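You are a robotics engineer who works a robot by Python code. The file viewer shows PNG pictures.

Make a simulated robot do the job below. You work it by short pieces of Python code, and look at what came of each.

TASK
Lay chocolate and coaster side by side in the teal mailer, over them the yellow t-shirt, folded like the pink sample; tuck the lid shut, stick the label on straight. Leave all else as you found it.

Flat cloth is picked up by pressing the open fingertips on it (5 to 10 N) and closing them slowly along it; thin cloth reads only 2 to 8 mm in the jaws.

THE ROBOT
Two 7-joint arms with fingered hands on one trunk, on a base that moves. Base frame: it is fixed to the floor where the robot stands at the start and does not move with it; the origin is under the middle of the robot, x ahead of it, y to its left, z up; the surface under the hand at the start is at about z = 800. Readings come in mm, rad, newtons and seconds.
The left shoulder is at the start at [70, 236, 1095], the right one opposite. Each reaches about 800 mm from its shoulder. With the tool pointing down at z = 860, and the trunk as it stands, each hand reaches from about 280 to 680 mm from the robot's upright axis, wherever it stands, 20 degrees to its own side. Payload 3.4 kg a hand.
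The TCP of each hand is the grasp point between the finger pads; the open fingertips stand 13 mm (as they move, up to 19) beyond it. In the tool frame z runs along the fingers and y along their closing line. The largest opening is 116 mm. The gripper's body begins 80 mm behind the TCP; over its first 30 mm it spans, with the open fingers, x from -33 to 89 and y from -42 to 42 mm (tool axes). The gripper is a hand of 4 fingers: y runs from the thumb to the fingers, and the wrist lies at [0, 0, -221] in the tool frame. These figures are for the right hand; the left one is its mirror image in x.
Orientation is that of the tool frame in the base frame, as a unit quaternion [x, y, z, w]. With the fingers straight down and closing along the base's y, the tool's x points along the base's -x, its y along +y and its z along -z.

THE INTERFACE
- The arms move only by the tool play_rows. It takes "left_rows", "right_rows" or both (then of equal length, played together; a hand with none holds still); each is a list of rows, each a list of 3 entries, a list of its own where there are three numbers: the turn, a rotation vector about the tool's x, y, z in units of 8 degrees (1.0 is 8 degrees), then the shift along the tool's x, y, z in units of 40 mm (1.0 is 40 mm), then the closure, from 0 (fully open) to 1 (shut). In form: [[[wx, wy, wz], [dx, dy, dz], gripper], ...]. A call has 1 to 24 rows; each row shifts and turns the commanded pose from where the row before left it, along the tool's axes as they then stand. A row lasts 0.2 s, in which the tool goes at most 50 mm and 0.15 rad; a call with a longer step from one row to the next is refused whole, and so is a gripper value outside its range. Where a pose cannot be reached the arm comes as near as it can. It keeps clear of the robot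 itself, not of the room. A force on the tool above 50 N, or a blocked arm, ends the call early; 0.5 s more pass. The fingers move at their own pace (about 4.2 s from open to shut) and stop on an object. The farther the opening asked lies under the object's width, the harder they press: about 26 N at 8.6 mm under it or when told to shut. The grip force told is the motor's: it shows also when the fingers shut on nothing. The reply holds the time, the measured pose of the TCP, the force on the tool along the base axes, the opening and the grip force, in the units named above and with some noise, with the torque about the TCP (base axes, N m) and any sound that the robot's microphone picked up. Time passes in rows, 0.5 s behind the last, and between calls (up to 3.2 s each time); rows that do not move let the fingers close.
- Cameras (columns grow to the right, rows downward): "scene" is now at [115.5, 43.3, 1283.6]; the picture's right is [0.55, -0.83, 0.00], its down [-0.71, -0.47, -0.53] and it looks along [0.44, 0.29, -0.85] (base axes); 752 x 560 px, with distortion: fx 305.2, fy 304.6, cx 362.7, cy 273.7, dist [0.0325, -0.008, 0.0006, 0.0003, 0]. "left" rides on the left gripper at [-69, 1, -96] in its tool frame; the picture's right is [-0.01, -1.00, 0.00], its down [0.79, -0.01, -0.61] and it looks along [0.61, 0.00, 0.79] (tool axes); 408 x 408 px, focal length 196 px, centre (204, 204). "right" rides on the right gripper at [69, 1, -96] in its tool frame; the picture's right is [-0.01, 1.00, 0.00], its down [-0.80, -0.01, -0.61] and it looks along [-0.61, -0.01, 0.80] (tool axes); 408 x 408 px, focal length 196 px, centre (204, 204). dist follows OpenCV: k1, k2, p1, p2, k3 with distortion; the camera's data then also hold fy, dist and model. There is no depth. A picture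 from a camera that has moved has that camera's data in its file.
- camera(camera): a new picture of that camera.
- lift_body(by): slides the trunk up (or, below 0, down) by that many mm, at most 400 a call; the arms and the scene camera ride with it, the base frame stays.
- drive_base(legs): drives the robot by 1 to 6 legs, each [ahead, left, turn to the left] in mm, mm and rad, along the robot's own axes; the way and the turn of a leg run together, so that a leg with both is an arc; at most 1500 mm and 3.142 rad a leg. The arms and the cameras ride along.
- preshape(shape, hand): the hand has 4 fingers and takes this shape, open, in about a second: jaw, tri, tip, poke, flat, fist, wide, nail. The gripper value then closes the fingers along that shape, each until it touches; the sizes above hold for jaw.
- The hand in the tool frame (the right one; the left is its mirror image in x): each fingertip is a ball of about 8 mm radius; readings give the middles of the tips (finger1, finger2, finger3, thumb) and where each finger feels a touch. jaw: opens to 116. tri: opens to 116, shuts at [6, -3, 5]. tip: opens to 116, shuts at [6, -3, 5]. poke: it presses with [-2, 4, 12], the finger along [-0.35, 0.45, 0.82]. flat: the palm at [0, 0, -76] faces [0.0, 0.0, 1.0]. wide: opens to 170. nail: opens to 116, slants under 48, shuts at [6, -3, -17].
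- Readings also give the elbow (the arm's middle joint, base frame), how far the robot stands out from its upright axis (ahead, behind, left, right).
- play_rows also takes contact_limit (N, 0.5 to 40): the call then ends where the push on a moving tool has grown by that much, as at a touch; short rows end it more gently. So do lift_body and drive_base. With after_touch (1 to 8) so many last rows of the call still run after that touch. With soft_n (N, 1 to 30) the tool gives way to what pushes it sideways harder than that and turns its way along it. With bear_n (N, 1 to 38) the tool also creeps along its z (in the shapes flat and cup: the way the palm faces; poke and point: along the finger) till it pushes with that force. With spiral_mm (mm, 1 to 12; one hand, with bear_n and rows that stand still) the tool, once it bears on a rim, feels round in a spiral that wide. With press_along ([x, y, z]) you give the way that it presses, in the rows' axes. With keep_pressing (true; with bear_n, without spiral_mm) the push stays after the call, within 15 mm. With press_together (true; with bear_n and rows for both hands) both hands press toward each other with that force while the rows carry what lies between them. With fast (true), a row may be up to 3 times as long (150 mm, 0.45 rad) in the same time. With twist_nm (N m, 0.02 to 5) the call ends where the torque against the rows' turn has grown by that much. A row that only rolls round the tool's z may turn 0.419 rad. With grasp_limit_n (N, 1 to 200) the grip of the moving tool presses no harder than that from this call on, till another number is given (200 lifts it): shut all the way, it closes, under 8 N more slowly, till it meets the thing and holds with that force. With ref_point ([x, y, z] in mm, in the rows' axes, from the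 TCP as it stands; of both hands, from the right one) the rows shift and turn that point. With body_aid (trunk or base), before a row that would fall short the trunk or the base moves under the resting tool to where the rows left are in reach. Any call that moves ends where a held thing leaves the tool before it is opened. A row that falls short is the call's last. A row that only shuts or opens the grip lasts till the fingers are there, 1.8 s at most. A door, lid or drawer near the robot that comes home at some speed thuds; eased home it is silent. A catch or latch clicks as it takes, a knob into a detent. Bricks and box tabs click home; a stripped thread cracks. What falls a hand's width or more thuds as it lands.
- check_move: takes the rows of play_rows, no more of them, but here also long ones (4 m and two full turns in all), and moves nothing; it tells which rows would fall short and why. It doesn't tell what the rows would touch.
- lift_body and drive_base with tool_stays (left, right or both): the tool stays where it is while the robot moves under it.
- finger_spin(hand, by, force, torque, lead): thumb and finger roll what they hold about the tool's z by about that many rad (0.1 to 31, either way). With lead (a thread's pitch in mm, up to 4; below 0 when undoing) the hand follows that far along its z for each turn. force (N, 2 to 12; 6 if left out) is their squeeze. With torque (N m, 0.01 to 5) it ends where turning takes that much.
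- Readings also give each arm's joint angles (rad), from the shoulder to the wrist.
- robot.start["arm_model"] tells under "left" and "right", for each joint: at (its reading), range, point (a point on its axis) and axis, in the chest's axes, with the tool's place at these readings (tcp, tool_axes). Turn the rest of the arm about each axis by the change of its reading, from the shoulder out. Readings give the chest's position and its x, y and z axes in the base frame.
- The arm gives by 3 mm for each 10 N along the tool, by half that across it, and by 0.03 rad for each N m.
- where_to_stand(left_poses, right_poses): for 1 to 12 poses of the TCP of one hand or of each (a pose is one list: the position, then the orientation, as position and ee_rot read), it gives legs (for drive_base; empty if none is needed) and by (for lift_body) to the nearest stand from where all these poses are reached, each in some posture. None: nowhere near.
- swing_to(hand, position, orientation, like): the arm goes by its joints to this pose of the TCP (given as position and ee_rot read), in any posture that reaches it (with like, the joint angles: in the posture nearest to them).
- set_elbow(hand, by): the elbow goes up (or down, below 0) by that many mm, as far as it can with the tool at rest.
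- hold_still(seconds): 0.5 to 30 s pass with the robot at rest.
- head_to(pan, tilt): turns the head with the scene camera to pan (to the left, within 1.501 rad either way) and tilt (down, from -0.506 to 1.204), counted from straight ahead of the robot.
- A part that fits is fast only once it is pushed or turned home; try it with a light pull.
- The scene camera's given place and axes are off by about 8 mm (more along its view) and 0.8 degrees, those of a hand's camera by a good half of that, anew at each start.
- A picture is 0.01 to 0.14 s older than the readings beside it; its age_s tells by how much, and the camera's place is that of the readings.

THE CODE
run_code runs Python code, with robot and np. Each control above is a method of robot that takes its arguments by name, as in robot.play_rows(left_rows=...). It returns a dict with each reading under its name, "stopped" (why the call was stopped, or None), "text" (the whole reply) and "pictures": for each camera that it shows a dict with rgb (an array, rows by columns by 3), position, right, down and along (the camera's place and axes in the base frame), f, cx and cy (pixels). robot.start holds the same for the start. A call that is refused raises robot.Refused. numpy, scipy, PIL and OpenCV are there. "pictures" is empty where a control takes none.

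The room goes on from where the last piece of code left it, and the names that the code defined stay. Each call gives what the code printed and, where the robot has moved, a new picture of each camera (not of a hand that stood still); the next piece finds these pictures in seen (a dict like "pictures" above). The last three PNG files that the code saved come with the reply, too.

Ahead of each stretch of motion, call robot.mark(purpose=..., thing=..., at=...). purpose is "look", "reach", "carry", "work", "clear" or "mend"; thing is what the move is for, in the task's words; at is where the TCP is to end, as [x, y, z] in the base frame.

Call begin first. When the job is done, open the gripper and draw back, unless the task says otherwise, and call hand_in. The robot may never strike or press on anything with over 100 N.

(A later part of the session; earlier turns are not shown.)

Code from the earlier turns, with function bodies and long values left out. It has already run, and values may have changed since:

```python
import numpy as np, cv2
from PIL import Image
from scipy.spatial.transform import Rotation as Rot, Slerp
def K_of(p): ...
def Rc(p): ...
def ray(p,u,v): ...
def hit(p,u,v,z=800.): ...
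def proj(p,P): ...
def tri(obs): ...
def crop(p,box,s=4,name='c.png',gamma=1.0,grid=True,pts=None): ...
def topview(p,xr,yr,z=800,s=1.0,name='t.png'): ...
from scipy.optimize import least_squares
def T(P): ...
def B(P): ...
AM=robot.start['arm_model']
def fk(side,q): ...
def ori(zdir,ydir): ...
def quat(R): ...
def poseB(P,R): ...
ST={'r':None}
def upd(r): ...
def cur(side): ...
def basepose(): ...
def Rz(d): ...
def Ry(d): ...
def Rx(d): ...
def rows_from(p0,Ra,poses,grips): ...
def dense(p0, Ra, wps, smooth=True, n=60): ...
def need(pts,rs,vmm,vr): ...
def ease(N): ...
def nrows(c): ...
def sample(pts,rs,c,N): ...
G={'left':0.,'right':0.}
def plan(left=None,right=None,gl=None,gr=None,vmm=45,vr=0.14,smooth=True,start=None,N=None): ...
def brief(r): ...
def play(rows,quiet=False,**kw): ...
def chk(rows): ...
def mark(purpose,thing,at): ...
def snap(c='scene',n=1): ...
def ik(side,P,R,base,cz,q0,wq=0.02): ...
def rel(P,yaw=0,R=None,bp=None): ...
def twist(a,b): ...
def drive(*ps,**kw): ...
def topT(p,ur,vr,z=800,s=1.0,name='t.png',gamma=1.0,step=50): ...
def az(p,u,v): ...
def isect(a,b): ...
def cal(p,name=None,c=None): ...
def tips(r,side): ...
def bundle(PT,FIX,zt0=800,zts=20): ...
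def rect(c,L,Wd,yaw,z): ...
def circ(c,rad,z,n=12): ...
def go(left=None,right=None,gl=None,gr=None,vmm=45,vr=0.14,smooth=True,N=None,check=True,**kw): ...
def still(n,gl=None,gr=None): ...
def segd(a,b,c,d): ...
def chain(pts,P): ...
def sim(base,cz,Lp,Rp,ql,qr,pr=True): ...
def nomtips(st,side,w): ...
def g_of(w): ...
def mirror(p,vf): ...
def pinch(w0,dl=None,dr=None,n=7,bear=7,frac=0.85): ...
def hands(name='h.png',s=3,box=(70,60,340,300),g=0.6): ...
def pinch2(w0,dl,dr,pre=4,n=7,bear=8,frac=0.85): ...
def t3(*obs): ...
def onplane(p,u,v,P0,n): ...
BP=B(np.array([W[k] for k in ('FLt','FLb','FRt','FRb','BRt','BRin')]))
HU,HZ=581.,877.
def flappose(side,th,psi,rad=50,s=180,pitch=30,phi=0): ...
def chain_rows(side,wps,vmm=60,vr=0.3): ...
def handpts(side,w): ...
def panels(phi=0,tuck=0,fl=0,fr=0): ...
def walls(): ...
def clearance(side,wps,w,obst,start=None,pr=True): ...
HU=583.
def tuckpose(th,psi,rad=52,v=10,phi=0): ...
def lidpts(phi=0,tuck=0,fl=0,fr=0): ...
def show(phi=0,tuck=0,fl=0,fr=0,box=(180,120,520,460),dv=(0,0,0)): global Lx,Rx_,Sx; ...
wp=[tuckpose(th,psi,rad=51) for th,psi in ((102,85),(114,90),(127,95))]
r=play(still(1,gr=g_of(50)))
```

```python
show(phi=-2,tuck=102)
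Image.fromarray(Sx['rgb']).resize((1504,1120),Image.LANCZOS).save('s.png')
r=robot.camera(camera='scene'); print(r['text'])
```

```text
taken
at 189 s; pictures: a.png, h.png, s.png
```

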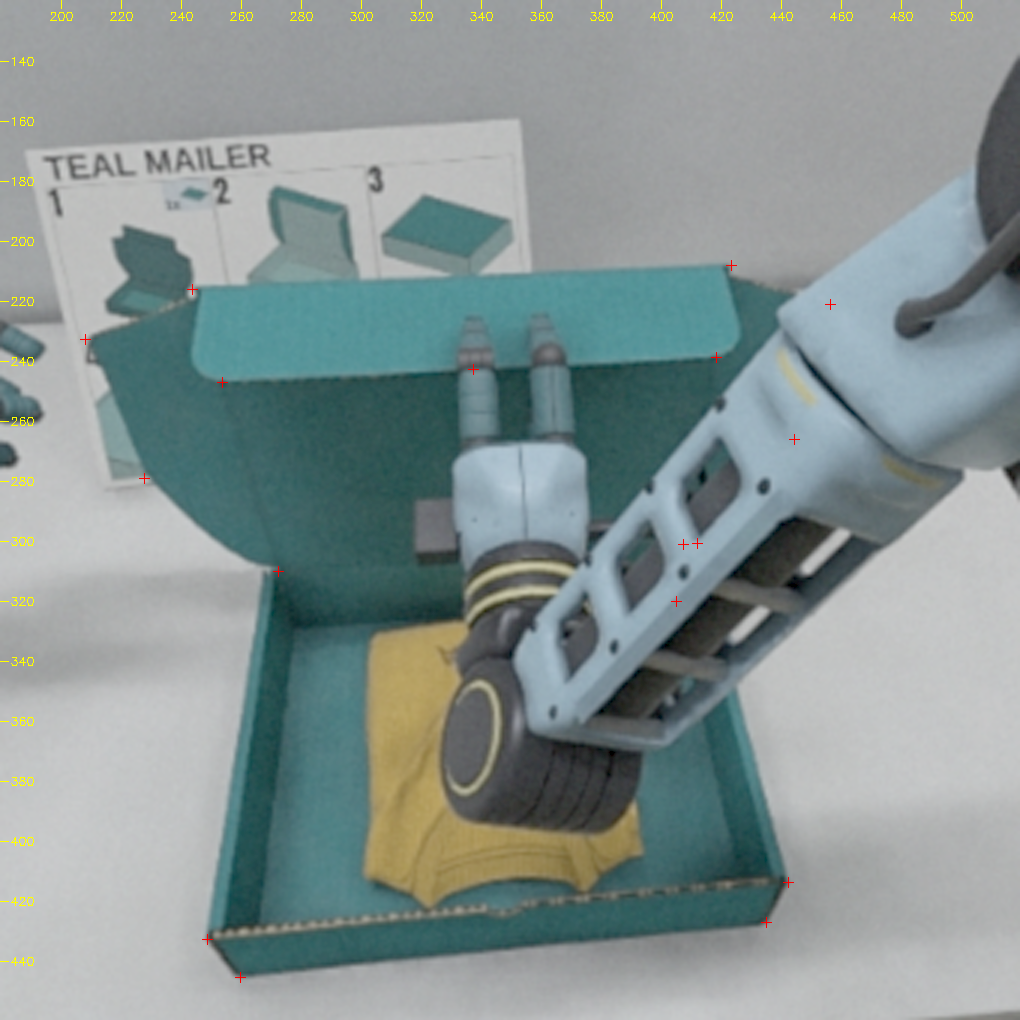

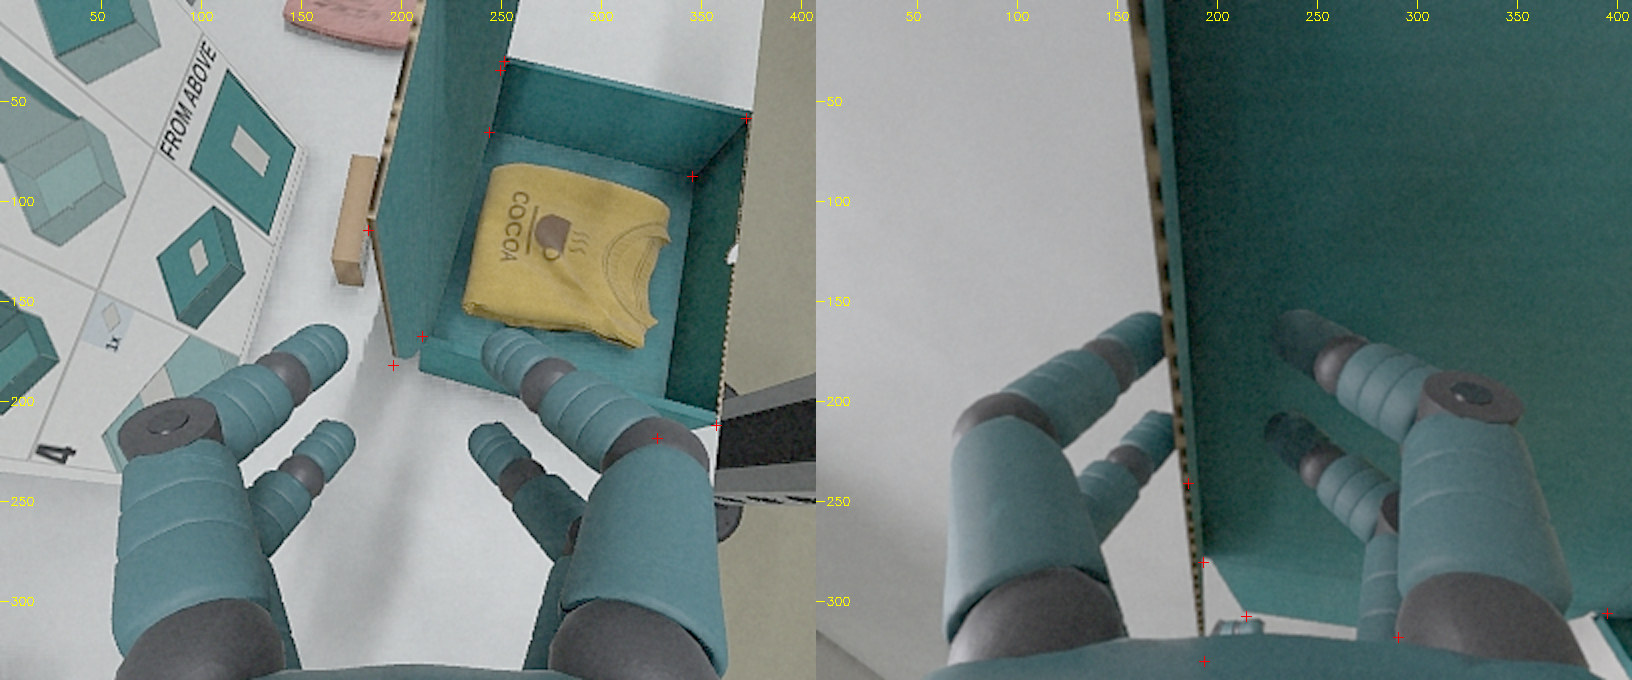

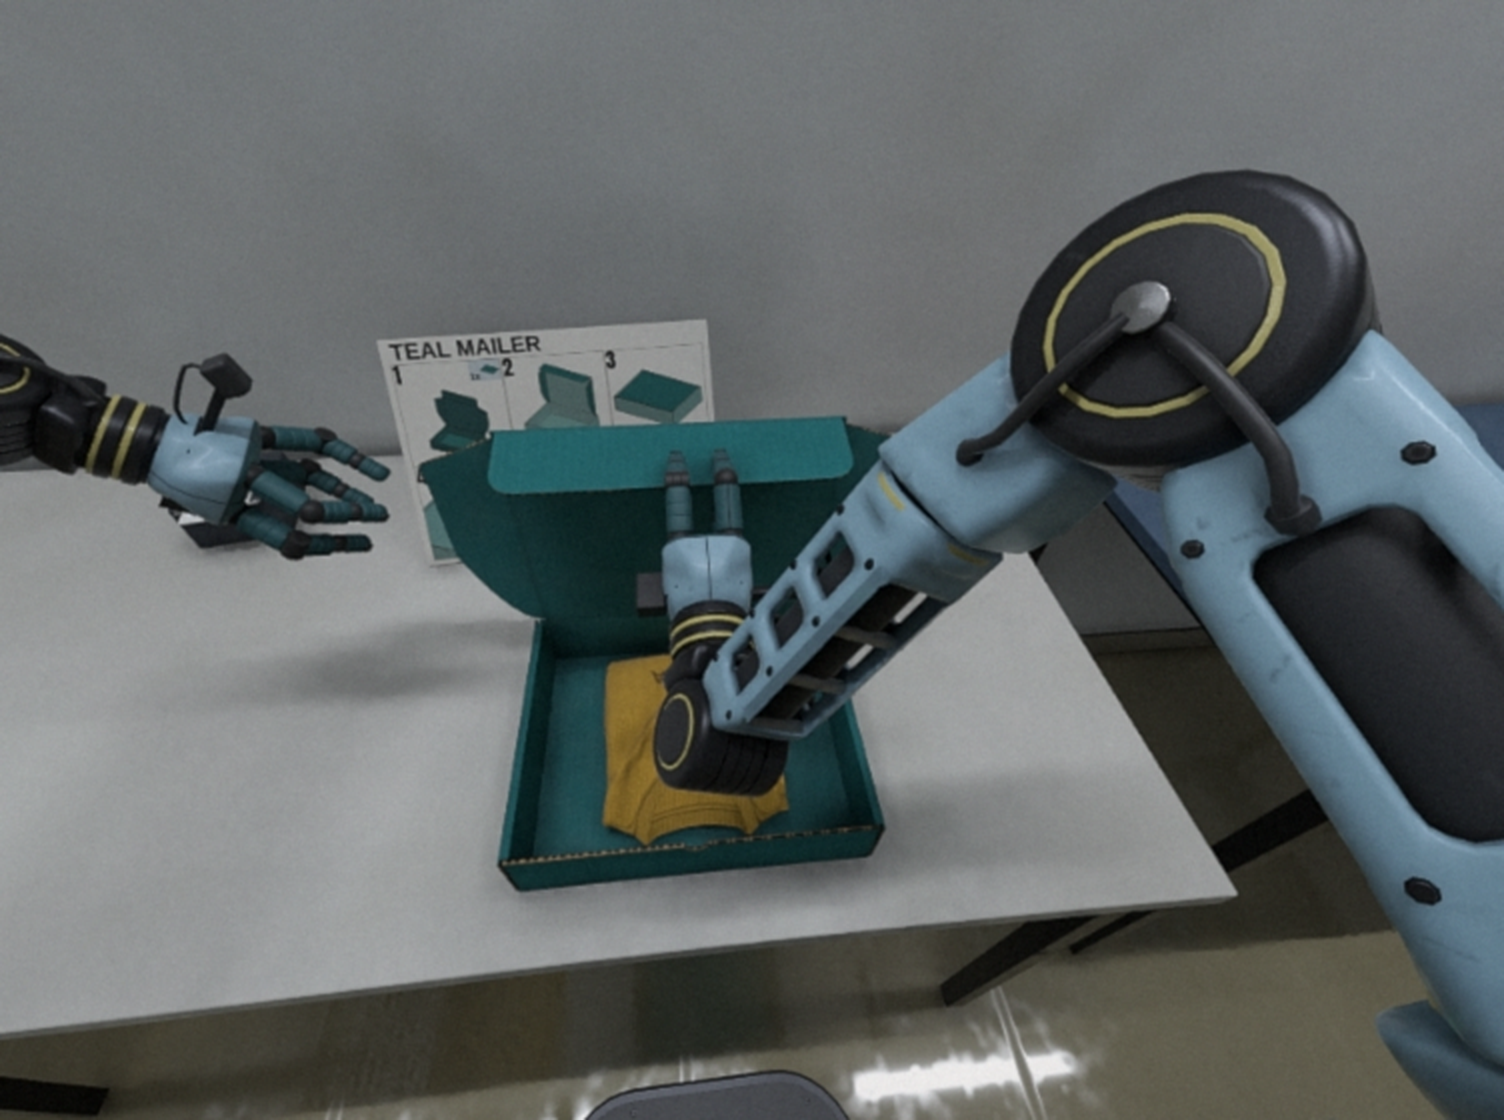

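```python
r=upd(robot.hold_still(seconds=0.5)); brief(r); print(r['text'])
print(AM['right']['range'])
print(T(tips(r,'right')))
```

```text
t 189.9 stopped None base [-9.38 38.08  0.01] chest z 1243.1
  left [ 563.62  303.59 1081.5 ] z [ 0.2  -0.75 -0.64] y [ 0.97  0.26 -0.  ] F [-2.55  0.6   0.9 ] w 39.0 gf 0.0 q [1.59, 1.07, -1.658, 1.286, -0.702, 1.171, -2.882] elb [ 215.  502. 1244.]
  right [ 537.25   10.41 1105.2 ] z [ 0.99 -0.01  0.1 ] y [ 0.1  -0.   -0.99] F [ 2.67 -0.86  2.8 ] w 33.4 gf 0.9 q [2.014, -0.082, -2.492, 1.988, -2.862, 1.763, 2.588] elb [ 317. -156. 1339.]
   > left_mean force: [-2.42, -0.18, 0.8]
   > right_mean force: [2.87, 0.32, 2.87]
   > right_touch: [-, -, [-19.6, -21.5, 5.3], [18.9, -21.0, 4.9]]
t: 189.9
left_position: [426.3, 477.6, 1081.5]
left_ee_rot: [0.419, 0.802, -0.198, 0.377]
left_contact_force: [-2.6, -0.3, 0.9]
left_mean force: [-2.42, -0.18, 0.8]
left_moment: [0.05, -0.2, 0.29]
left_grip_width: 39.0
left_finger_force: 0.0
left_shape: jaw
left_fingertips: [[-18.6, 26.9, 5.4], [19.5, 27.8, 4.8], [18.9, -28.3, 5.2], [-18.4, -28.2, 5.3]]
left_joint angles: [1.59, 1.07, -1.658, 1.286, -0.702, 1.171, -2.882]
left_elbow: [31.0, 545.0, 1244.0]
right_position: [501.5, 193.0, 1105.2]
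right_ee_rot: [-0.547, 0.386, -0.428, 0.607]
right_contact_force: [2.8, 0.1, 2.8]
right_mean force: [2.87, 0.32, 2.87]
right_moment: [0.1, -0.08, 0.1]
right_grip_width: 33.4
right_finger_force: 0.9
right_shape: jaw
right_fingertips: [[18.0, 17.8, 4.2], [-19.1, 16.8, 4.0], [-18.6, -28.8, 5.1], [18.5, -28.4, 5.8]]
right_touch: [-, -, [-19.6, -21.5, 5.3], [18.9, -21.0, 4.9]]
right_joint angles: [2.014, -0.082, -2.492, 1.988, -2.862, 1.763, 2.588]
right_elbow: [351.0, -39.0, 1339.0]
trunk travel left (down, up): [-750.0, 190.0]
robot x, y, heading: [-21.8, 32.6, 0.355]
stands out: [630.0, 260.0, 530.0, 290.0]
chest position: [-19.0, 35.7, 1243.1]
chest axes: [[0.9381, 0.3463, -0.0024], [-0.3463, 0.9381, -0.0015], [0.0018, 0.0022, 1.0]]
head pan, tilt: [-0.098, 0.798]
[[-1.15192, 2.96706], [-0.40143, 2.56563], [-2.56563, 2.56563], [0.03491, 2.51327], [-2.86234, 2.86234], [-2.00713, 2.00713], [-3.00197, 3.00197]]
[[ 543.17   -7.62 1087.92]
 [ 543.08   29.48 1088.91]
 [ 539.46   28.99 1134.38]
 [ 539.98   -8.12 1134.04]]
at 190 s; pictures: scene
```

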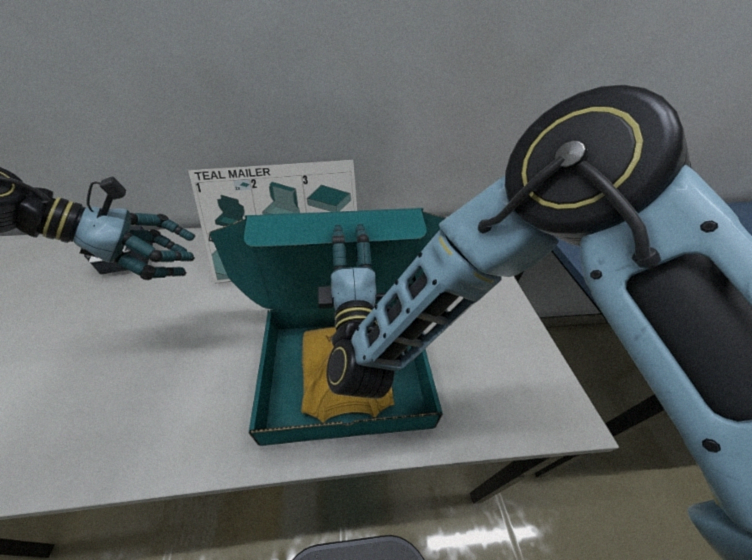

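```python
print(G,[116*(1-g) for g in G.values()])
def fhand(side,psi,pitch):
    return flappose(side,0,psi,pitch=pitch)[1]
def fartip(side,R,w):
    # far (outer) upper fingertip centre in tool coords
    m=1 if side=='left' else -1
    return np.array([-m*19,SY[side]*(w/2+8),5.])
SY={}
for sd in ('left','right'):
    R=fhand(sd,0,40); SY[sd]=np.sign(R[0,1]); print(sd,R.round(2),SY[sd])
def rollpose(side,th,psi,w,rad,s,pitch=40,phi=0,rot=0):
    m=1 if side=='left' else -1; vc=189.5 if m==1 else -127.5; t=np.radians(th)
    ew=np.array([-np.sin(t),m*np.cos(t),0]); n=np.array([np.cos(t),m*np.sin(t),0])
    C=Ry(-phi)@(rad*ew+9.5*n+[0,0,s])+[HU,vc,HZ]; R=Ry(-rot)@fhand(side,psi,pitch)
    return C-R@fartip(side,R,w),R
def chain(side,poses,q0=None,base=None,cz=None):
    q=np.array(q0 if q0 is not None else ST['r'][side+'_joint angles']); base=basepose() if base is None else base; cz=cz or ST['r']['chest position'][2]
    for P,R in poses:
        q,e,a,pts=ik(side,P,R,base,cz,q); print(side,np.round(P),np.round(q,2),round(e,1),round(a,1),'elb',pts[3].round())
    return q
for pitch in (30,40,50):
  print('pitch',pitch)
  for sd in ('left','right'):
    P,R=flappose(sd,0,15,rad=55,s=160,pitch=pitch)
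    seq=[(P-60*R[:,2],R),(P,R),flappose(sd,25,42,55,160,pitch),flappose(sd,50,62,55,160,pitch),rollpose(sd,75,35,40,37,172,pitch),rollpose(sd,96,0,40,33,172,pitch),rollpose(sd,96,0,40,33,172,pitch,30),rollpose(sd,96,0,40,33,172,pitch,62)]
    q0=None if sd=='left' else np.array(ST['r']['left_joint angles'])*[1,1,-1,1,-1,1,-1]
    chain(sd,seq,q0)
print(AM['left']['range'])
```

```text
{'left': 0.6551724137931034, 'right': 0.5689655172413793} [40.0, 50.0]
left [[ 0.    1.    0.  ]
 [ 0.64  0.   -0.77]
 [-0.77  0.   -0.64]] 1.0
right [[ 0.    1.    0.  ]
 [ 0.64  0.    0.77]
 [ 0.77  0.   -0.64]] 1.0
pitch 30
left [ 570.  295. 1067.] [ 1.24  1.01 -1.27  1.18 -0.71  1.21 -2.98] 0.0 0.0 elb [ 216.  492. 1198.]
left [ 583.  244. 1037.] [ 1.2   0.91 -1.29  1.18 -0.74  1.09 -2.97] 0.0 0.0 elb [ 234.  474. 1184.]
left [ 560.  239. 1037.] [ 1.24  1.23 -1.48  1.81 -1.15  0.41 -2.24] 0.0 0.0 elb [ 168.  522. 1208.]
left [ 541.  225. 1037.] [ 0.8   1.22 -1.05  2.12 -2.47  0.58 -0.89] 0.0 0.0 elb [ 149.  522. 1173.]
left [ 519.  204. 1035.] [ 0.57  1.13 -0.72  1.93 -1.44  0.65 -2.16] 0.0 0.0 elb [ 145.  513. 1144.]
left [ 521.  209. 1035.] [ 0.83  0.78 -0.69  1.31 -1.12  1.42 -2.9 ] 0.0 0.0 elb [ 222.  454. 1121.]
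left [440. 209. 995.] [ 0.51  1.03 -0.64  1.69 -1.03  1.22 -2.93] 0.0 0.0 elb [ 151.  499. 1119.]
left [387. 209. 914.] [-0.01  0.54 -0.02  1.74 -1.55  1.56 -2.98] 0.1 0.0 elb [  83.  415. 1010.]
right [ 570. -233. 1067.] [1.98 0.14 2.55 1.16 1.48 1.62 2.39] 0.0 0.0 elb [ 315. -251. 1330.]
right [ 583. -182. 1037.] [1.91 0.01 2.55 1.18 1.61 1.57 2.38] 0.0 0.0 elb [ 325. -217. 1312.]
right [ 560. -177. 1037.] [ 2.11 -0.25  2.55  1.81  2.04  1.38  2.28] 0.0 0.0 elb [ 302. -146. 1362.]
right [ 541. -163. 1037.] [ 2.13 -0.38  2.55  2.02  2.32  1.38  2.35] 22.7 6.8 elb [ 291. -111. 1362.]
right [ 519. -142. 1035.] [ 2.11 -0.38  2.52  1.93  2.06  1.52  2.21] 0.0 0.0 elb [ 294. -112. 1357.]
right [ 521. -147. 1035.] [ 1.86 -0.19  2.37  1.32  1.66  1.82  2.19] 0.0 0.0 elb [ 326. -165. 1303.]
right [ 440. -147.  995.] [ 1.88 -0.28  2.4   1.68  1.65  1.82  1.89] 0.0 0.0 elb [ 321. -140. 1304.]
right [ 387. -147.  914.] [ 1.69 -0.25  2.45  1.73  1.7   1.75  1.67] 0.0 0.0 elb [ 330. -148. 1255.]
pitch 40
left [ 571.  289. 1076.] [ 1.57  1.   -1.66  1.23 -0.7   1.15 -2.89] 0.0 0.0 elb [ 226.  490. 1242.]
left [ 583.  244. 1037.] [ 1.5   0.91 -1.68  1.22 -0.7   1.03 -2.89] 0.0 0.0 elb [ 245.  472. 1228.]
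left [ 560.  239. 1037.] [ 1.64  1.16 -1.86  1.79 -1.25  0.52 -2.01] 0.0 0.0 elb [ 188.  514. 1246.]
left [ 541.  225. 1037.] [ 1.48  1.2  -1.68  2.08 -2.21  0.65 -0.89] 0.0 0.0 elb [ 180.  518. 1229.]
left [ 518.  205. 1038.] [ 1.31  1.21 -1.48  1.93 -1.38  0.63 -1.99] 0.0 0.0 elb [ 174.  520. 1216.]
left [ 521.  212. 1038.] [ 1.23  0.93 -1.28  1.38 -0.93  1.24 -2.88] 0.0 0.0 elb [ 232.  478. 1191.]
left [440. 212. 998.] [ 1.1   1.19 -1.32  1.76 -0.93  1.04 -2.88] 0.0 0.0 elb [ 172.  517. 1192.]
left [387. 212. 917.] [ 0.62  1.22 -1.06  1.85 -1.06  0.93 -2.98] 0.0 0.0 elb [ 135.  522. 1157.]
right [ 571. -227. 1076.] [2.08 0.06 2.55 1.22 1.35 1.5  2.46] 0.0 0.0 elb [ 308. -230. 1357.]
right [ 583. -182. 1037.] [ 1.99 -0.05  2.55  1.22  1.49  1.45  2.45] 0.0 0.0 elb [ 320. -200. 1332.]
right [ 560. -177. 1037.] [ 2.18 -0.31  2.55  1.79  1.89  1.23  2.42] 0.0 0.0 elb [ 290. -131. 1377.]
right [ 541. -163. 1037.] [ 2.21 -0.38  2.55  1.96  2.09  1.22  2.51] 25.9 7.9 elb [ 282. -111. 1379.]
right [ 518. -143. 1038.] [ 2.2  -0.38  2.55  1.9   1.88  1.36  2.32] 5.0 1.4 elb [ 282. -111. 1378.]
right [ 521. -150. 1038.] [ 1.99 -0.23  2.43  1.39  1.51  1.66  2.22] 0.0 0.0 elb [ 316. -154. 1333.]
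right [ 440. -150.  998.] [ 2.03 -0.31  2.47  1.76  1.53  1.62  1.93] 0.0 0.0 elb [ 308. -131. 1340.]
right [ 387. -150.  917.] [ 1.86 -0.27  2.53  1.85  1.62  1.53  1.69] 0.0 0.0 elb [ 323. -139. 1296.]
pitch 50
left [ 573.  282. 1083.] [ 1.69  0.94 -1.73  1.25 -0.86  1.2  -2.72] 0.0 0.0 elb [ 237.  479. 1261.]
left [ 583.  244. 1037.] [ 1.6   0.86 -1.75  1.24 -0.87  1.07 -2.72] 0.0 0.0 elb [ 255.  463. 1246.]
left [ 560.  239. 1037.] [ 1.72  1.08 -1.87  1.74 -1.34  0.71 -1.86] 0.0 0.0 elb [ 208.  502. 1258.]
left [ 541.  225. 1037.] [ 1.7   1.1  -1.83  2.   -1.94  0.78 -1.  ] 0.0 0.0 elb [ 203.  505. 1256.]
left [ 517.  207. 1041.] [ 1.59  1.13 -1.7   1.9  -1.41  0.78 -1.86] 0.0 0.0 elb [ 196.  510. 1243.]
left [ 521.  213. 1041.] [ 1.45  0.93 -1.51  1.43 -0.99  1.23 -2.77] 0.0 0.0 elb [ 241.  475. 1224.]
left [ 440.  213. 1001.] [ 1.37  1.17 -1.56  1.82 -1.06  1.05 -2.71] 0.0 0.0 elb [ 184.  515. 1218.]
left [387. 213. 920.] [ 1.21  1.25 -1.66  1.94 -1.14  0.83 -2.79] 0.0 0.0 elb [ 160.  524. 1202.]
right [ 573. -220. 1083.] [ 2.15 -0.03  2.55  1.25  1.23  1.41  2.56] 0.0 0.0 elb [ 301. -206. 1374.]
right [ 583. -182. 1037.] [ 2.04 -0.12  2.55  1.24  1.36  1.35  2.54] 0.0 0.0 elb [ 314. -181. 1347.]
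right [ 560. -177. 1037.] [ 2.22 -0.36  2.55  1.75  1.72  1.12  2.6 ] 0.0 0.0 elb [ 281. -116. 1384.]
right [ 541. -163. 1037.] [ 2.25 -0.38  2.55  1.86  1.84  1.1   2.74] 28.7 8.9 elb [ 276. -111. 1388.]
right [ 517. -145. 1041.] [ 2.25 -0.38  2.55  1.83  1.68  1.27  2.48] 12.9 3.7 elb [ 276. -111. 1388.]
right [ 521. -151. 1041.] [ 2.09 -0.28  2.48  1.44  1.37  1.51  2.28] 0.0 0.0 elb [ 303. -139. 1356.]
right [ 440. -151. 1001.] [ 2.15 -0.36  2.53  1.83  1.43  1.43  1.99] 0.0 0.0 elb [ 290. -116. 1368.]
right [ 387. -151.  920.] [ 1.96 -0.38  2.55  1.94  1.62  1.38  1.74] 0.0 0.0 elb [ 308. -111. 1320.]
[[-1.15192, 2.96706], [-0.40143, 2.56563], [-2.56563, 2.56563], [0.03491, 2.51327], [-2.86234, 2.86234], [-2.00713, 2.00713], [-3.00197, 3.00197]]
at 190 s; pictures: none, as the robot has not moved
```

```python
_fp=flappose
def flappose(side,th,psi,rad=50,s=180,pitch=30,phi=0):
    P,R=_fp(side,th,psi,rad,s,pitch,phi)
    return (P,R) if side=='left' else (P,R@Rz(180))
def fartip(side,R,w):
    return np.array([-19.,(w/2+8)*(1 if side=='left' else -1),5.])
for sd in ('left','right'):
    R=fhand(sd,0,40); print(sd,R@fartip(sd,R,40))
P,R=flappose('right',0,15,rad=55,s=160,pitch=40)
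p0,Ra=cur('right')
sl=Slerp([0,1],Rot.from_matrix([Ra,R])); print('turn',np.degrees(Rot.from_matrix(Ra.T@R).magnitude()))
wr=[(np.array([478,5,1114.]),sl(0.0).as_matrix()),(np.array([462,-120,1105.]),sl(0.45).as_matrix()),(np.array([505,-238,1092.]),sl(0.85).as_matrix()),(P-75*R[:,2],R)]
ob=np.vstack([panels(-1,92,0,0),walls()])
clearance('right',wr,45,ob)
chain('right',wr)
rows=plan(right=wr,gr=g_of(40)); chk(rows)
pitch=40;sd='right'
seq=[(P,R),flappose(sd,25,42,55,160,pitch),flappose(sd,50,62,55,160,pitch),rollpose(sd,75,35,40,37,172,pitch),rollpose(sd,96,0,40,33,172,pitch),rollpose(sd,96,0,40,33,172,pitch,30),rollpose(sd,96,0,40,33,172,pitch,62)]
chain('right',wr+seq)
```

```text
left [ 28.   -16.04  11.34]
right [28.   16.04 11.34]
turn 100.12123978478836
right [-4. -2. -0.  3. 12. 21. 28. 28. 27. 25. 25. 24. 24. 19. 25. 42. 62. 55. 50. 45. 38. 31. 27. 26. 29.]
right [ 478.    5. 1114.] [ 2.04 -0.1  -2.44  2.16 -2.8   1.92  2.61] 0.0 0.0 elb [ 310. -153. 1346.]
right [ 462. -120. 1105.] [ 2.38  1.16 -2.55  2.49 -2.75  0.75  2.06] 15.3 2.3 elb [ 164. -443. 1316.]
right [ 505. -238. 1092.] [ 2.11  1.41 -2.18  1.82 -0.89  0.85  0.35] 0.0 0.0 elb [ 126. -465. 1263.]
right [ 568. -238. 1085.] [ 1.82  1.02 -2.02  1.21 -0.49  1.15  0.14] 0.0 0.0 elb [ 223. -419. 1272.]
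16 rows: right hand would fall short: row 6, 7, 8, 9, 10, 11, 12, 13 (row 6: joint 3, 4, 5 at its end (1 is at the shoulder); short by 23.0 mm and 0.14 rad; another posture of the arm reaches the last pose; with body_aid the robot looks for a place from which the rows are in reach)
right fingertips at the last pose, as now bent (base frame): [[599.0, -40.0, 1061.0], [599.0, -16.0, 1090.0], [643.0, -11.0, 1088.0], [645.0, -35.0, 1060.0]]
right [ 478.    5. 1114.] [ 2.04 -0.1  -2.44  2.16 -2.8   1.92  2.61] 0.0 0.0 elb [ 310. -153. 1346.]
right [ 462. -120. 1105.] [ 2.38  1.16 -2.55  2.49 -2.75  0.75  2.06] 15.3 2.3 elb [ 164. -443. 1316.]
right [ 505. -238. 1092.] [ 2.11  1.41 -2.18  1.82 -0.89  0.85  0.35] 0.0 0.0 elb [ 126. -465. 1263.]
right [ 568. -238. 1085.] [ 1.82  1.02 -2.02  1.21 -0.49  1.15  0.14] 0.0 0.0 elb [ 223. -419. 1272.]
right [ 583. -182. 1037.] [ 1.71  0.91 -2.01  1.22 -0.46  0.99  0.13] 0.0 0.0 elb [ 249. -398. 1257.]
right [ 560. -177. 1037.] [ 2.18  1.04 -2.55  1.79 -0.63  0.32  0.7 ] 0.0 0.0 elb [ 200. -426. 1311.]
right [ 541. -163. 1037.] [ 1.87  1.21 -2.11  2.09 -2.2   0.53  2.34] 0.0 0.0 elb [ 180. -446. 1264.]
right [ 518. -143. 1038.] [ 1.61  1.25 -1.82  1.93 -1.24  0.56  1.06] 0.0 0.0 elb [ 173. -450. 1240.]
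right [ 521. -150. 1038.] [ 1.44  0.99 -1.58  1.39 -0.76  1.18  0.17] 0.0 0.0 elb [ 233. -411. 1220.]
right [ 440. -150.  998.] [ 1.36  1.24 -1.63  1.76 -0.8   1.    0.17] 0.0 0.0 elb [ 174. -448. 1216.]
right [ 387. -150.  917.] [ 1.19  1.3  -1.72  1.85 -0.81  0.81 -0.01] 0.0 0.0 elb [ 154. -454. 1201.]
at 190 s; pictures: scene
```

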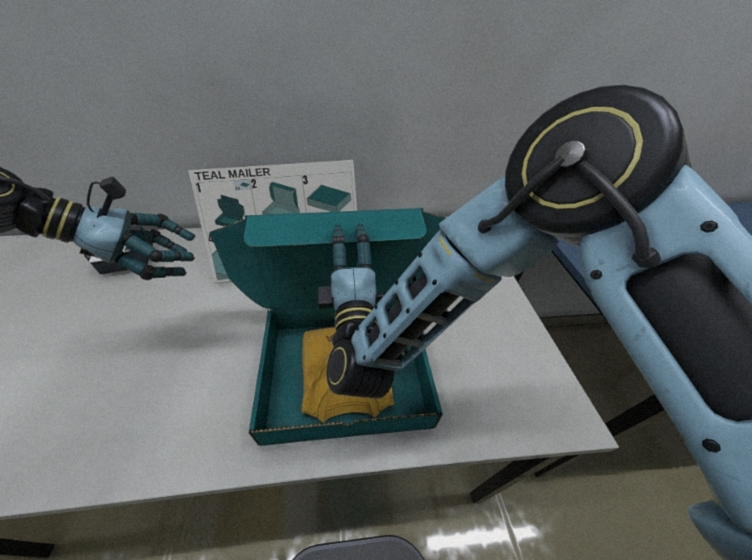

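```python
def fkT(side,q,base=None,cz=None):
    base=basepose() if base is None else base; cz=cz or ST['r']['chest position'][2]
    Rb=Rot.from_euler('z',base[2]).as_matrix(); p,Rq,_=fk(side,q); return Rb@p+[base[0],base[1],cz],Rb@Rq
qa=np.array([2.04,-0.1,-2.44,2.13,-2.8,1.9,2.61]); qb=np.array([1.85,1.25,-1.95,1.55,-0.7,1.05,0.2])
for t in np.linspace(0,1,7):
    p,Rq=fkT('right',qa+(qb-qa)*t); print(p.round(),Rq[:,2].round(2),Rq[:,0].round(2))
best=[]
for u1,f1,u2,f2,v2 in [(490,0.1,492,0.6,-110),(490,0.15,495,0.7,-110),(490,0.1,495,0.8,-120),(492,0.2,500,0.75,-90)]:
    wr=[(np.array([u1,2,1112.]),sl(f1).as_matrix()),(np.array([u2,v2,1085.]),sl(f2).as_matrix()),(np.array([520,-232,1085.]),sl(1.0).as_matrix()),(P-75*R[:,2],R)]
    clearance('right',wr,45,ob); chain('right',wr)
    rows=plan(right=wr,gr=g_of(40)); chk(rows)
```

```text
[ 487.    6. 1115.] [ 0.99 -0.01  0.11] [-0.01 -1.   -0.01]
[ 521.  -89. 1078.] [ 0.89 -0.41 -0.21] [-0.35 -0.9   0.27]
[ 512. -163. 1031.] [ 0.58 -0.59 -0.57] [-0.36 -0.8   0.47]
[ 482. -195.  995.] [ 0.21 -0.46 -0.86] [-0.22 -0.88  0.42]
[ 465. -194.  989.] [-0.04 -0.08 -1.  ] [-0.14 -0.99  0.08]
[ 481. -194. 1021.] [-0.02  0.39 -0.92] [-0.14 -0.91 -0.38]
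[ 522. -236. 1086.] [ 0.24  0.71 -0.67] [-0.07 -0.67 -0.74]
right [-4. -2. -1. -1.  1.  7. 10.  7.  4.  3.  3.  1. -3.  6. 24. 42. 36. 31. 30. 30. 26. 24. 24. 26. 29.]
right [ 490.    2. 1112.] [ 2.1   0.03 -2.41  2.22 -2.81  1.72  2.63] 0.0 0.0 elb [ 306. -187. 1365.]
right [ 492. -110. 1085.] [ 2.37  1.1  -2.55  2.34 -2.45  0.5   1.95] 0.0 0.0 elb [ 174. -435. 1326.]
right [ 520. -232. 1085.] [ 1.82  1.23 -1.94  1.51 -0.64  1.09  0.26] 0.0 0.0 elb [ 178. -447. 1262.]
right [ 568. -238. 1085.] [ 1.75  1.04 -1.91  1.21 -0.56  1.17  0.17] 0.0 0.0 elb [ 222. -420. 1263.]
16 rows: right hand would fall short: row 5, 6 (row 5: joint 3, 5 at its end (1 is at the shoulder); short by 6.0 mm and 0.035 rad; another posture of the arm reaches the last pose; with body_aid the robot looks for a place from which the rows are in reach)
right fingertips at the last pose, as now bent (base frame): [[599.0, -40.0, 1061.0], [599.0, -15.0, 1090.0], [643.0, -11.0, 1088.0], [645.0, -35.0, 1060.0]]
right [-4. -3. -2. -1. -0.  4.  6.  3.  3. -1. -1. -3. -5.  9. 26. 39. 34. 31. 30. 30. 26. 24. 24. 26. 29.]
right [ 490.    2. 1112.] [ 2.14  0.09 -2.38  2.26 -2.81  1.63  2.63] 0.0 0.0 elb [ 302. -204. 1373.]
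right [ 495. -110. 1085.] [ 2.4   1.1  -2.55  2.22 -1.87  0.37  1.49] 0.0 0.0 elb [ 173. -435. 1329.]
right [ 520. -232. 1085.] [ 1.93  1.21 -2.08  1.51 -0.57  1.07  0.22] 0.0 0.0 elb [ 179. -445. 1272.]
right [ 568. -238. 1085.] [ 1.83  1.02 -2.04  1.21 -0.48  1.15  0.13] 0.0 0.0 elb [ 223. -418. 1273.]
16 rows: every row is in reach
right fingertips at the last pose, as now bent (base frame): [[599.0, -40.0, 1061.0], [599.0, -16.0, 1090.0], [643.0, -11.0, 1088.0], [645.0, -35.0, 1060.0]]
right [-4. -2. -1. -1.  1.  7.  9.  5.  3. -1. -3. -7.  1. 18. 33. 37. 33. 31. 30. 30. 26. 24. 24. 26. 29.]
right [ 490.    2. 1112.] [ 2.1   0.03 -2.41  2.22 -2.81  1.72  2.63] 0.0 0.0 elb [ 306. -187. 1365.]
right [ 495. -120. 1085.] [ 1.9   1.27 -1.97  2.1  -1.41  0.61  0.97] 0.0 0.0 elb [ 166. -452. 1266.]
right [ 520. -232. 1085.] [ 1.71  1.24 -1.79  1.51 -0.69  1.11  0.29] 0.0 0.0 elb [ 177. -448. 1252.]
right [ 568. -238. 1085.] [ 1.66  1.05 -1.77  1.21 -0.64  1.19  0.21] 0.0 0.0 elb [ 221. -422. 1252.]
16 rows: every row is in reach
right fingertips at the last pose, as now bent (base frame): [[599.0, -40.0, 1061.0], [599.0, -15.0, 1090.0], [644.0, -11.0, 1088.0], [645.0, -34.0, 1060.0]]
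right [-4. -3. -3. -3. -2.  0.  2. -1. -2. -3. -7. -7. -5. -1. 17. 36. 31. 29. 29. 29. 26. 24. 24. 26. 29.]
right [ 492.    2. 1112.] [ 2.17  0.16 -2.37  2.28 -2.8   1.53  2.63] 0.0 0.0 elb [ 297. -221. 1380.]
right [ 500.  -90. 1085.] [ 2.09  1.13 -2.19  2.15 -1.69  0.49  1.3 ] 0.0 0.0 elb [ 189. -436. 1297.]
right [ 520. -232. 1085.] [ 1.79  1.23 -1.9   1.51 -0.65  1.1   0.27] 0.0 0.0 elb [ 177. -447. 1259.]
right [ 568. -238. 1085.] [ 1.73  1.04 -1.86  1.21 -0.58  1.18  0.18] 0.0 0.0 elb [ 222. -421. 1260.]
16 rows: every row is in reach
right fingertips at the last pose, as now bent (base frame): [[599.0, -40.0, 1061.0], [599.0, -16.0, 1090.0], [644.0, -11.0, 1088.0], [645.0, -35.0, 1060.0]]
at 190 s; pictures: scene
```

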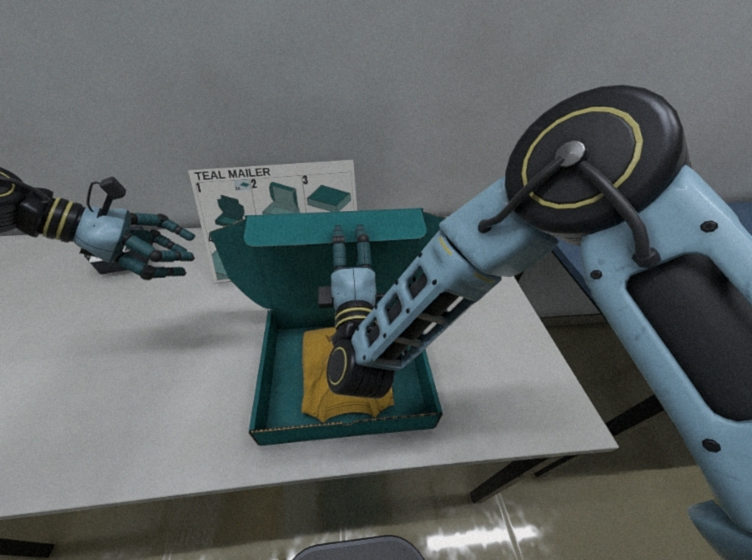

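```python
for u1,f1,u2,f2,v2 in [(478,0.1,462,0.8,-125),(480,0.15,465,0.75,-115),(478,0.2,460,0.85,-120)]:
    wr=[(np.array([u1,3,1113.]),sl(f1).as_matrix()),(np.array([u2,v2,1090.]),sl(f2).as_matrix()),(np.array([515,-232,1085.]),sl(1.0).as_matrix()),(P-75*R[:,2],R)]
    clearance('right',wr,45,ob); chain('right',wr)
    rows=plan(right=wr,gr=g_of(40)); print(chk(rows)['text'][:0])
```

```text
right [-4. -2. -1.  1.  8. 16. 22. 20. 19. 20. 19. 19. 14. 21. 33. 48. 47. 40. 36. 33. 28. 25. 24. 25. 29.]
right [ 478.    3. 1113.] [ 2.1   0.02 -2.39  2.25 -2.8   1.76  2.63] 0.0 0.0 elb [ 306. -185. 1364.]
right [ 462. -125. 1090.] [ 2.04  1.37 -2.09  2.23 -1.44  0.63  1.01] 0.0 0.0 elb [ 137. -462. 1265.]
right [ 515. -232. 1085.] [ 1.8   1.25 -1.9   1.53 -0.66  1.09  0.27] 0.0 0.0 elb [ 173. -450. 1259.]
right [ 568. -238. 1085.] [ 1.73  1.04 -1.87  1.21 -0.58  1.18  0.18] 0.0 0.0 elb [ 222. -421. 1260.]
16 rows: every row is in reach
right fingertips at the last pose, as now bent (base frame): [[599.0, -40.0, 1061.0], [599.0, -16.0, 1090.0], [643.0, -11.0, 1088.0], [645.0, -35.0, 1060.0]]

right [-4. -2. -2. -1.  5. 12. 17. 16. 16. 17. 17. 17. 12. 14. 27. 44. 47. 40. 35. 33. 28. 25. 24. 25. 29.]
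right [ 480.    3. 1113.] [ 2.13  0.09 -2.37  2.28 -2.8   1.67  2.63] 0.0 0.0 elb [ 302. -202. 1373.]
right [ 465. -115. 1090.] [ 2.15  1.33 -2.22  2.29 -1.67  0.57  1.22] 0.0 0.0 elb [ 144. -459. 1277.]
right [ 515. -232. 1085.] [ 1.83  1.25 -1.94  1.53 -0.64  1.09  0.27] 0.0 0.0 elb [ 173. -449. 1262.]
right [ 568. -238. 1085.] [ 1.75  1.04 -1.91  1.21 -0.56  1.17  0.17] 0.0 0.0 elb [ 222. -420. 1263.]
16 rows: every row is in reach
right fingertips at the last pose, as now bent (base frame): [[599.0, -40.0, 1061.0], [599.0, -16.0, 1090.0], [644.0, -11.0, 1088.0], [645.0, -35.0, 1060.0]]

right [-4. -2. -2. -2.  4. 11. 16. 16. 18. 18. 19. 18. 12. 20. 32. 47. 47. 41. 36. 33. 28. 25. 24. 25. 29.]
right [ 478.    3. 1113.] [ 2.16  0.15 -2.35  2.32 -2.79  1.58  2.63] 0.0 0.0 elb [ 298. -220. 1379.]
right [ 460. -120. 1090.] [ 1.96  1.35 -2.01  2.18 -1.29  0.66  0.92] 0.0 0.0 elb [ 144. -460. 1264.]
right [ 515. -232. 1085.] [ 1.77  1.25 -1.87  1.53 -0.67  1.1   0.28] 0.0 0.0 elb [ 173. -450. 1257.]
right [ 568. -238. 1085.] [ 1.71  1.05 -1.84  1.21 -0.6   1.18  0.19] 0.0 0.0 elb [ 222. -421. 1257.]
17 rows: every row is in reach
right fingertips at the last pose, as now bent (base frame): [[599.0, -40.0, 1061.0], [599.0, -16.0, 1090.0], [643.0, -11.0, 1088.0], [645.0, -35.0, 1060.0]]
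at 190 s; pictures: scene
```

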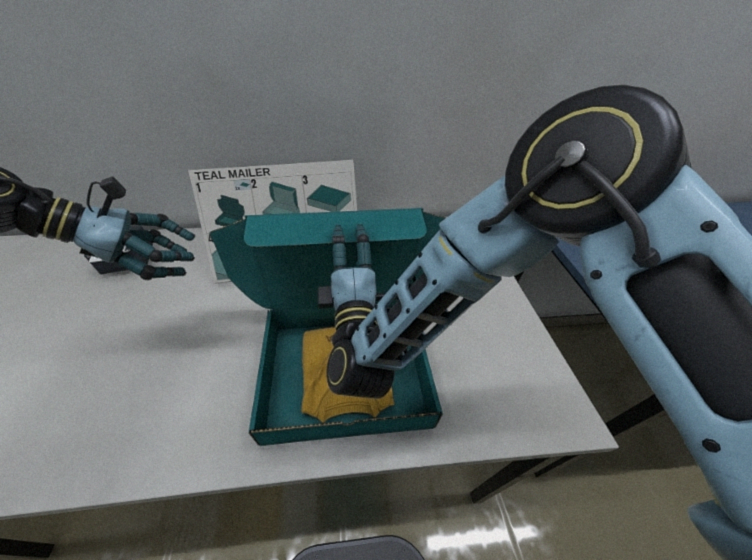

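```python
w1=[(np.array([528,10,1120.]),Ra),(np.array([482,4,1124.]),sl(0.08).as_matrix())]
mark('clear','tuck flap of the lid',w1[-1][0])
go(right=w1,gr=g_of(42),vmm=20)
show(phi=0,tuck=90)
```

```text
5 rows: every row is in reach
right fingertips at the last pose, as now bent (base frame): [[463.0, 154.0, 1100.0], [449.0, 189.0, 1103.0], [453.0, 187.0, 1148.0], [467.0, 152.0, 1145.0]]
t 191.4 stopped None base [-9.38 38.08  0.01] chest z 1243.1
  left [ 563.93  303.59 1081.4 ] z [ 0.2  -0.75 -0.64] y [ 0.97  0.26 -0.  ] F [-2.3   0.41  0.5 ] w 39.0 gf 0.0 q [1.59, 1.07, -1.658, 1.286, -0.702, 1.173, -2.882] elb [ 215.  502. 1244.]
  right [ 483.85    3.94 1119.3 ] z [ 1.    0.04 -0.03] y [-0.03  0.07 -1.  ] F [ 4.01 -0.39  1.  ] w 41.3 gf 0.1 q [2.114, 0.04, -2.375, 2.264, -2.801, 1.773, 2.595] elb [ 308. -187. 1367.]
   > right_touch: [-, -, -, [18.9, -24.6, 3.3]]
   > right joints allow a turn about the tool's z of: [0.349, -1.047]
at 191 s; pictures: scene, right, a.png, h.png
```

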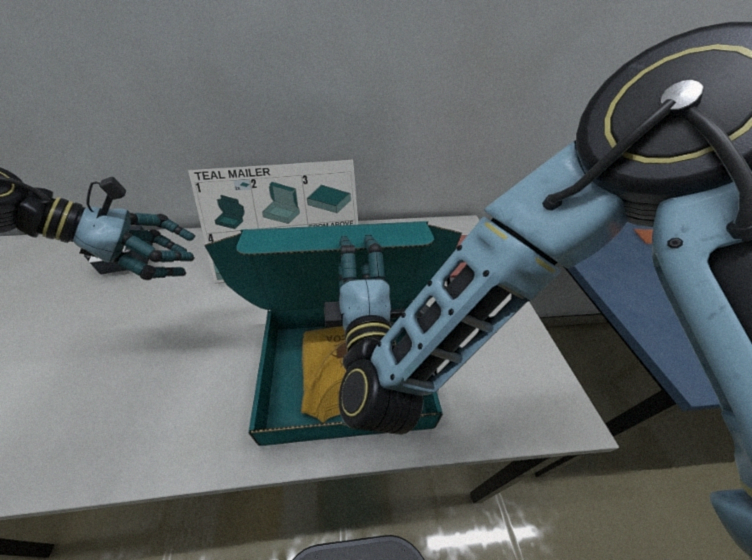

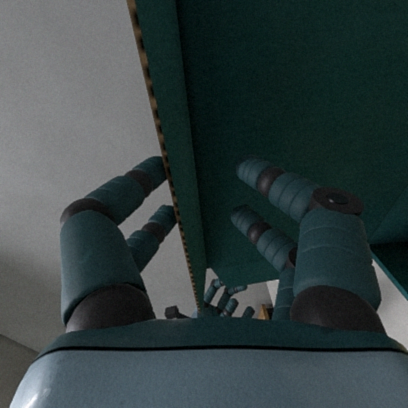

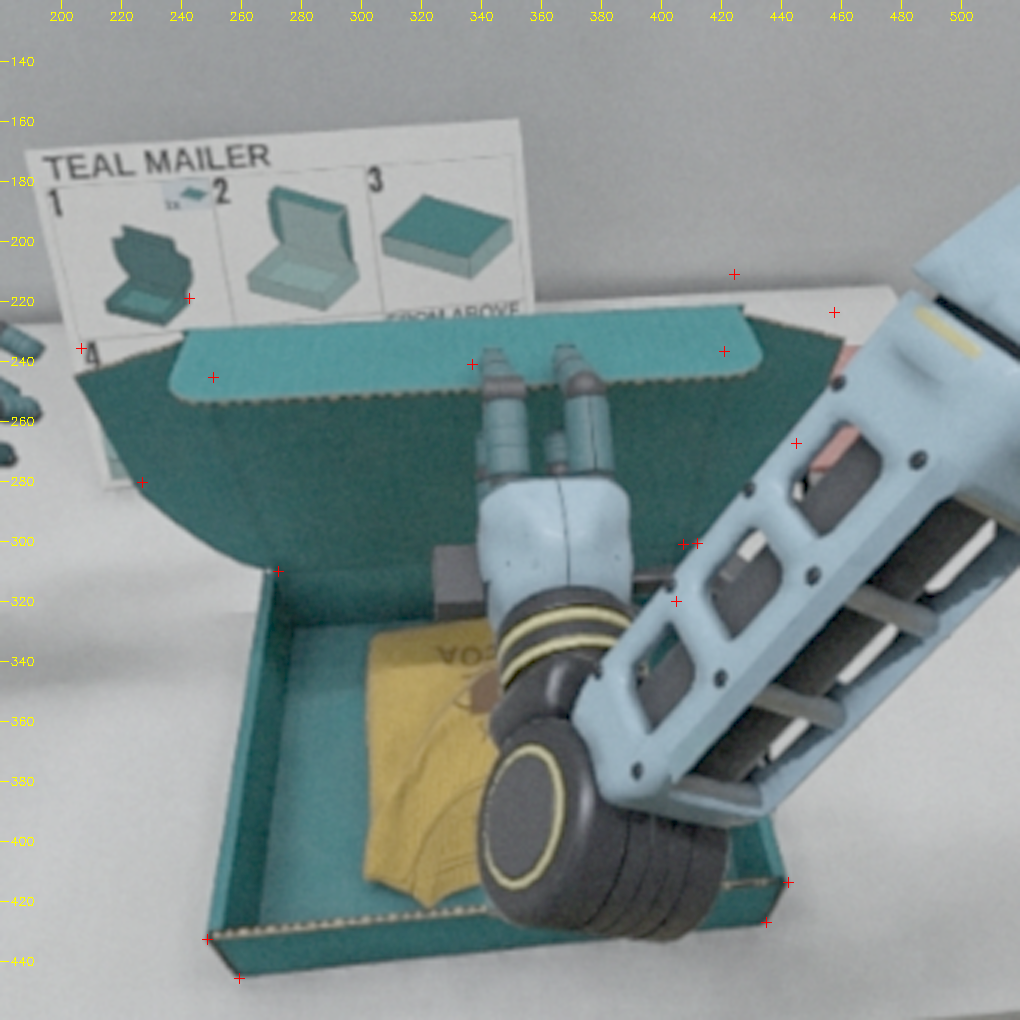

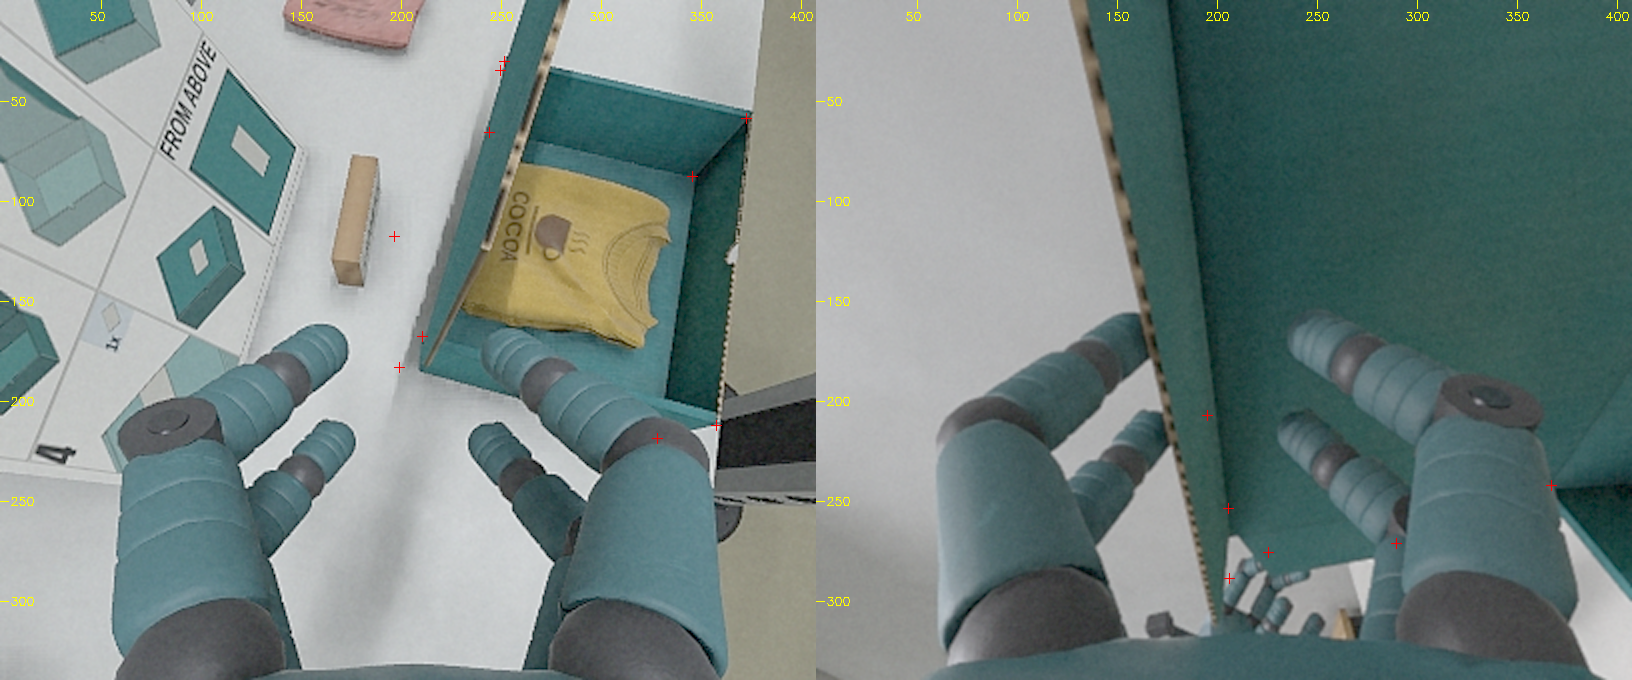

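```python
def fitlid(obs,x0,free):
    # obs: list of (pic,index in lidpts,u,v)
    def f(x):
        a=dict(x0); a.update(zip(free,x)); L=lidpts(**a)
        return np.concatenate([proj(cal(p),L[i])[0]-[u,v] for p,i,u,v in obs])
    s=least_squares(f,[x0[k] for k in free]); print(dict(zip(free,s.x.round(1))),s.fun.round(1)); return s.x
fitlid([(Sx,0,241,230),(Sx,1,426.5,221.5),(Sx,8,205.5,245),(Sx,5,339,248)],dict(phi=8,tuck=70,fl=0,fr=0),['phi','tuck'])
show(phi=9.5,tuck=70)
print(T(tips(ST['r'],'right')))
```

```text
{'phi': np.float64(6.2), 'tuck': np.float64(75.9)} [-1.  -0.5  1.4 -0.8 -2.1 -0.  -1.5  0.1]
[[ 487.83  -13.59 1096.32]
 [ 486.75   24.85 1098.26]
 [ 489.3    21.27 1149.99]
 [ 489.7   -15.84 1150.16]]
at 191 s; pictures: a.png, h.png
```

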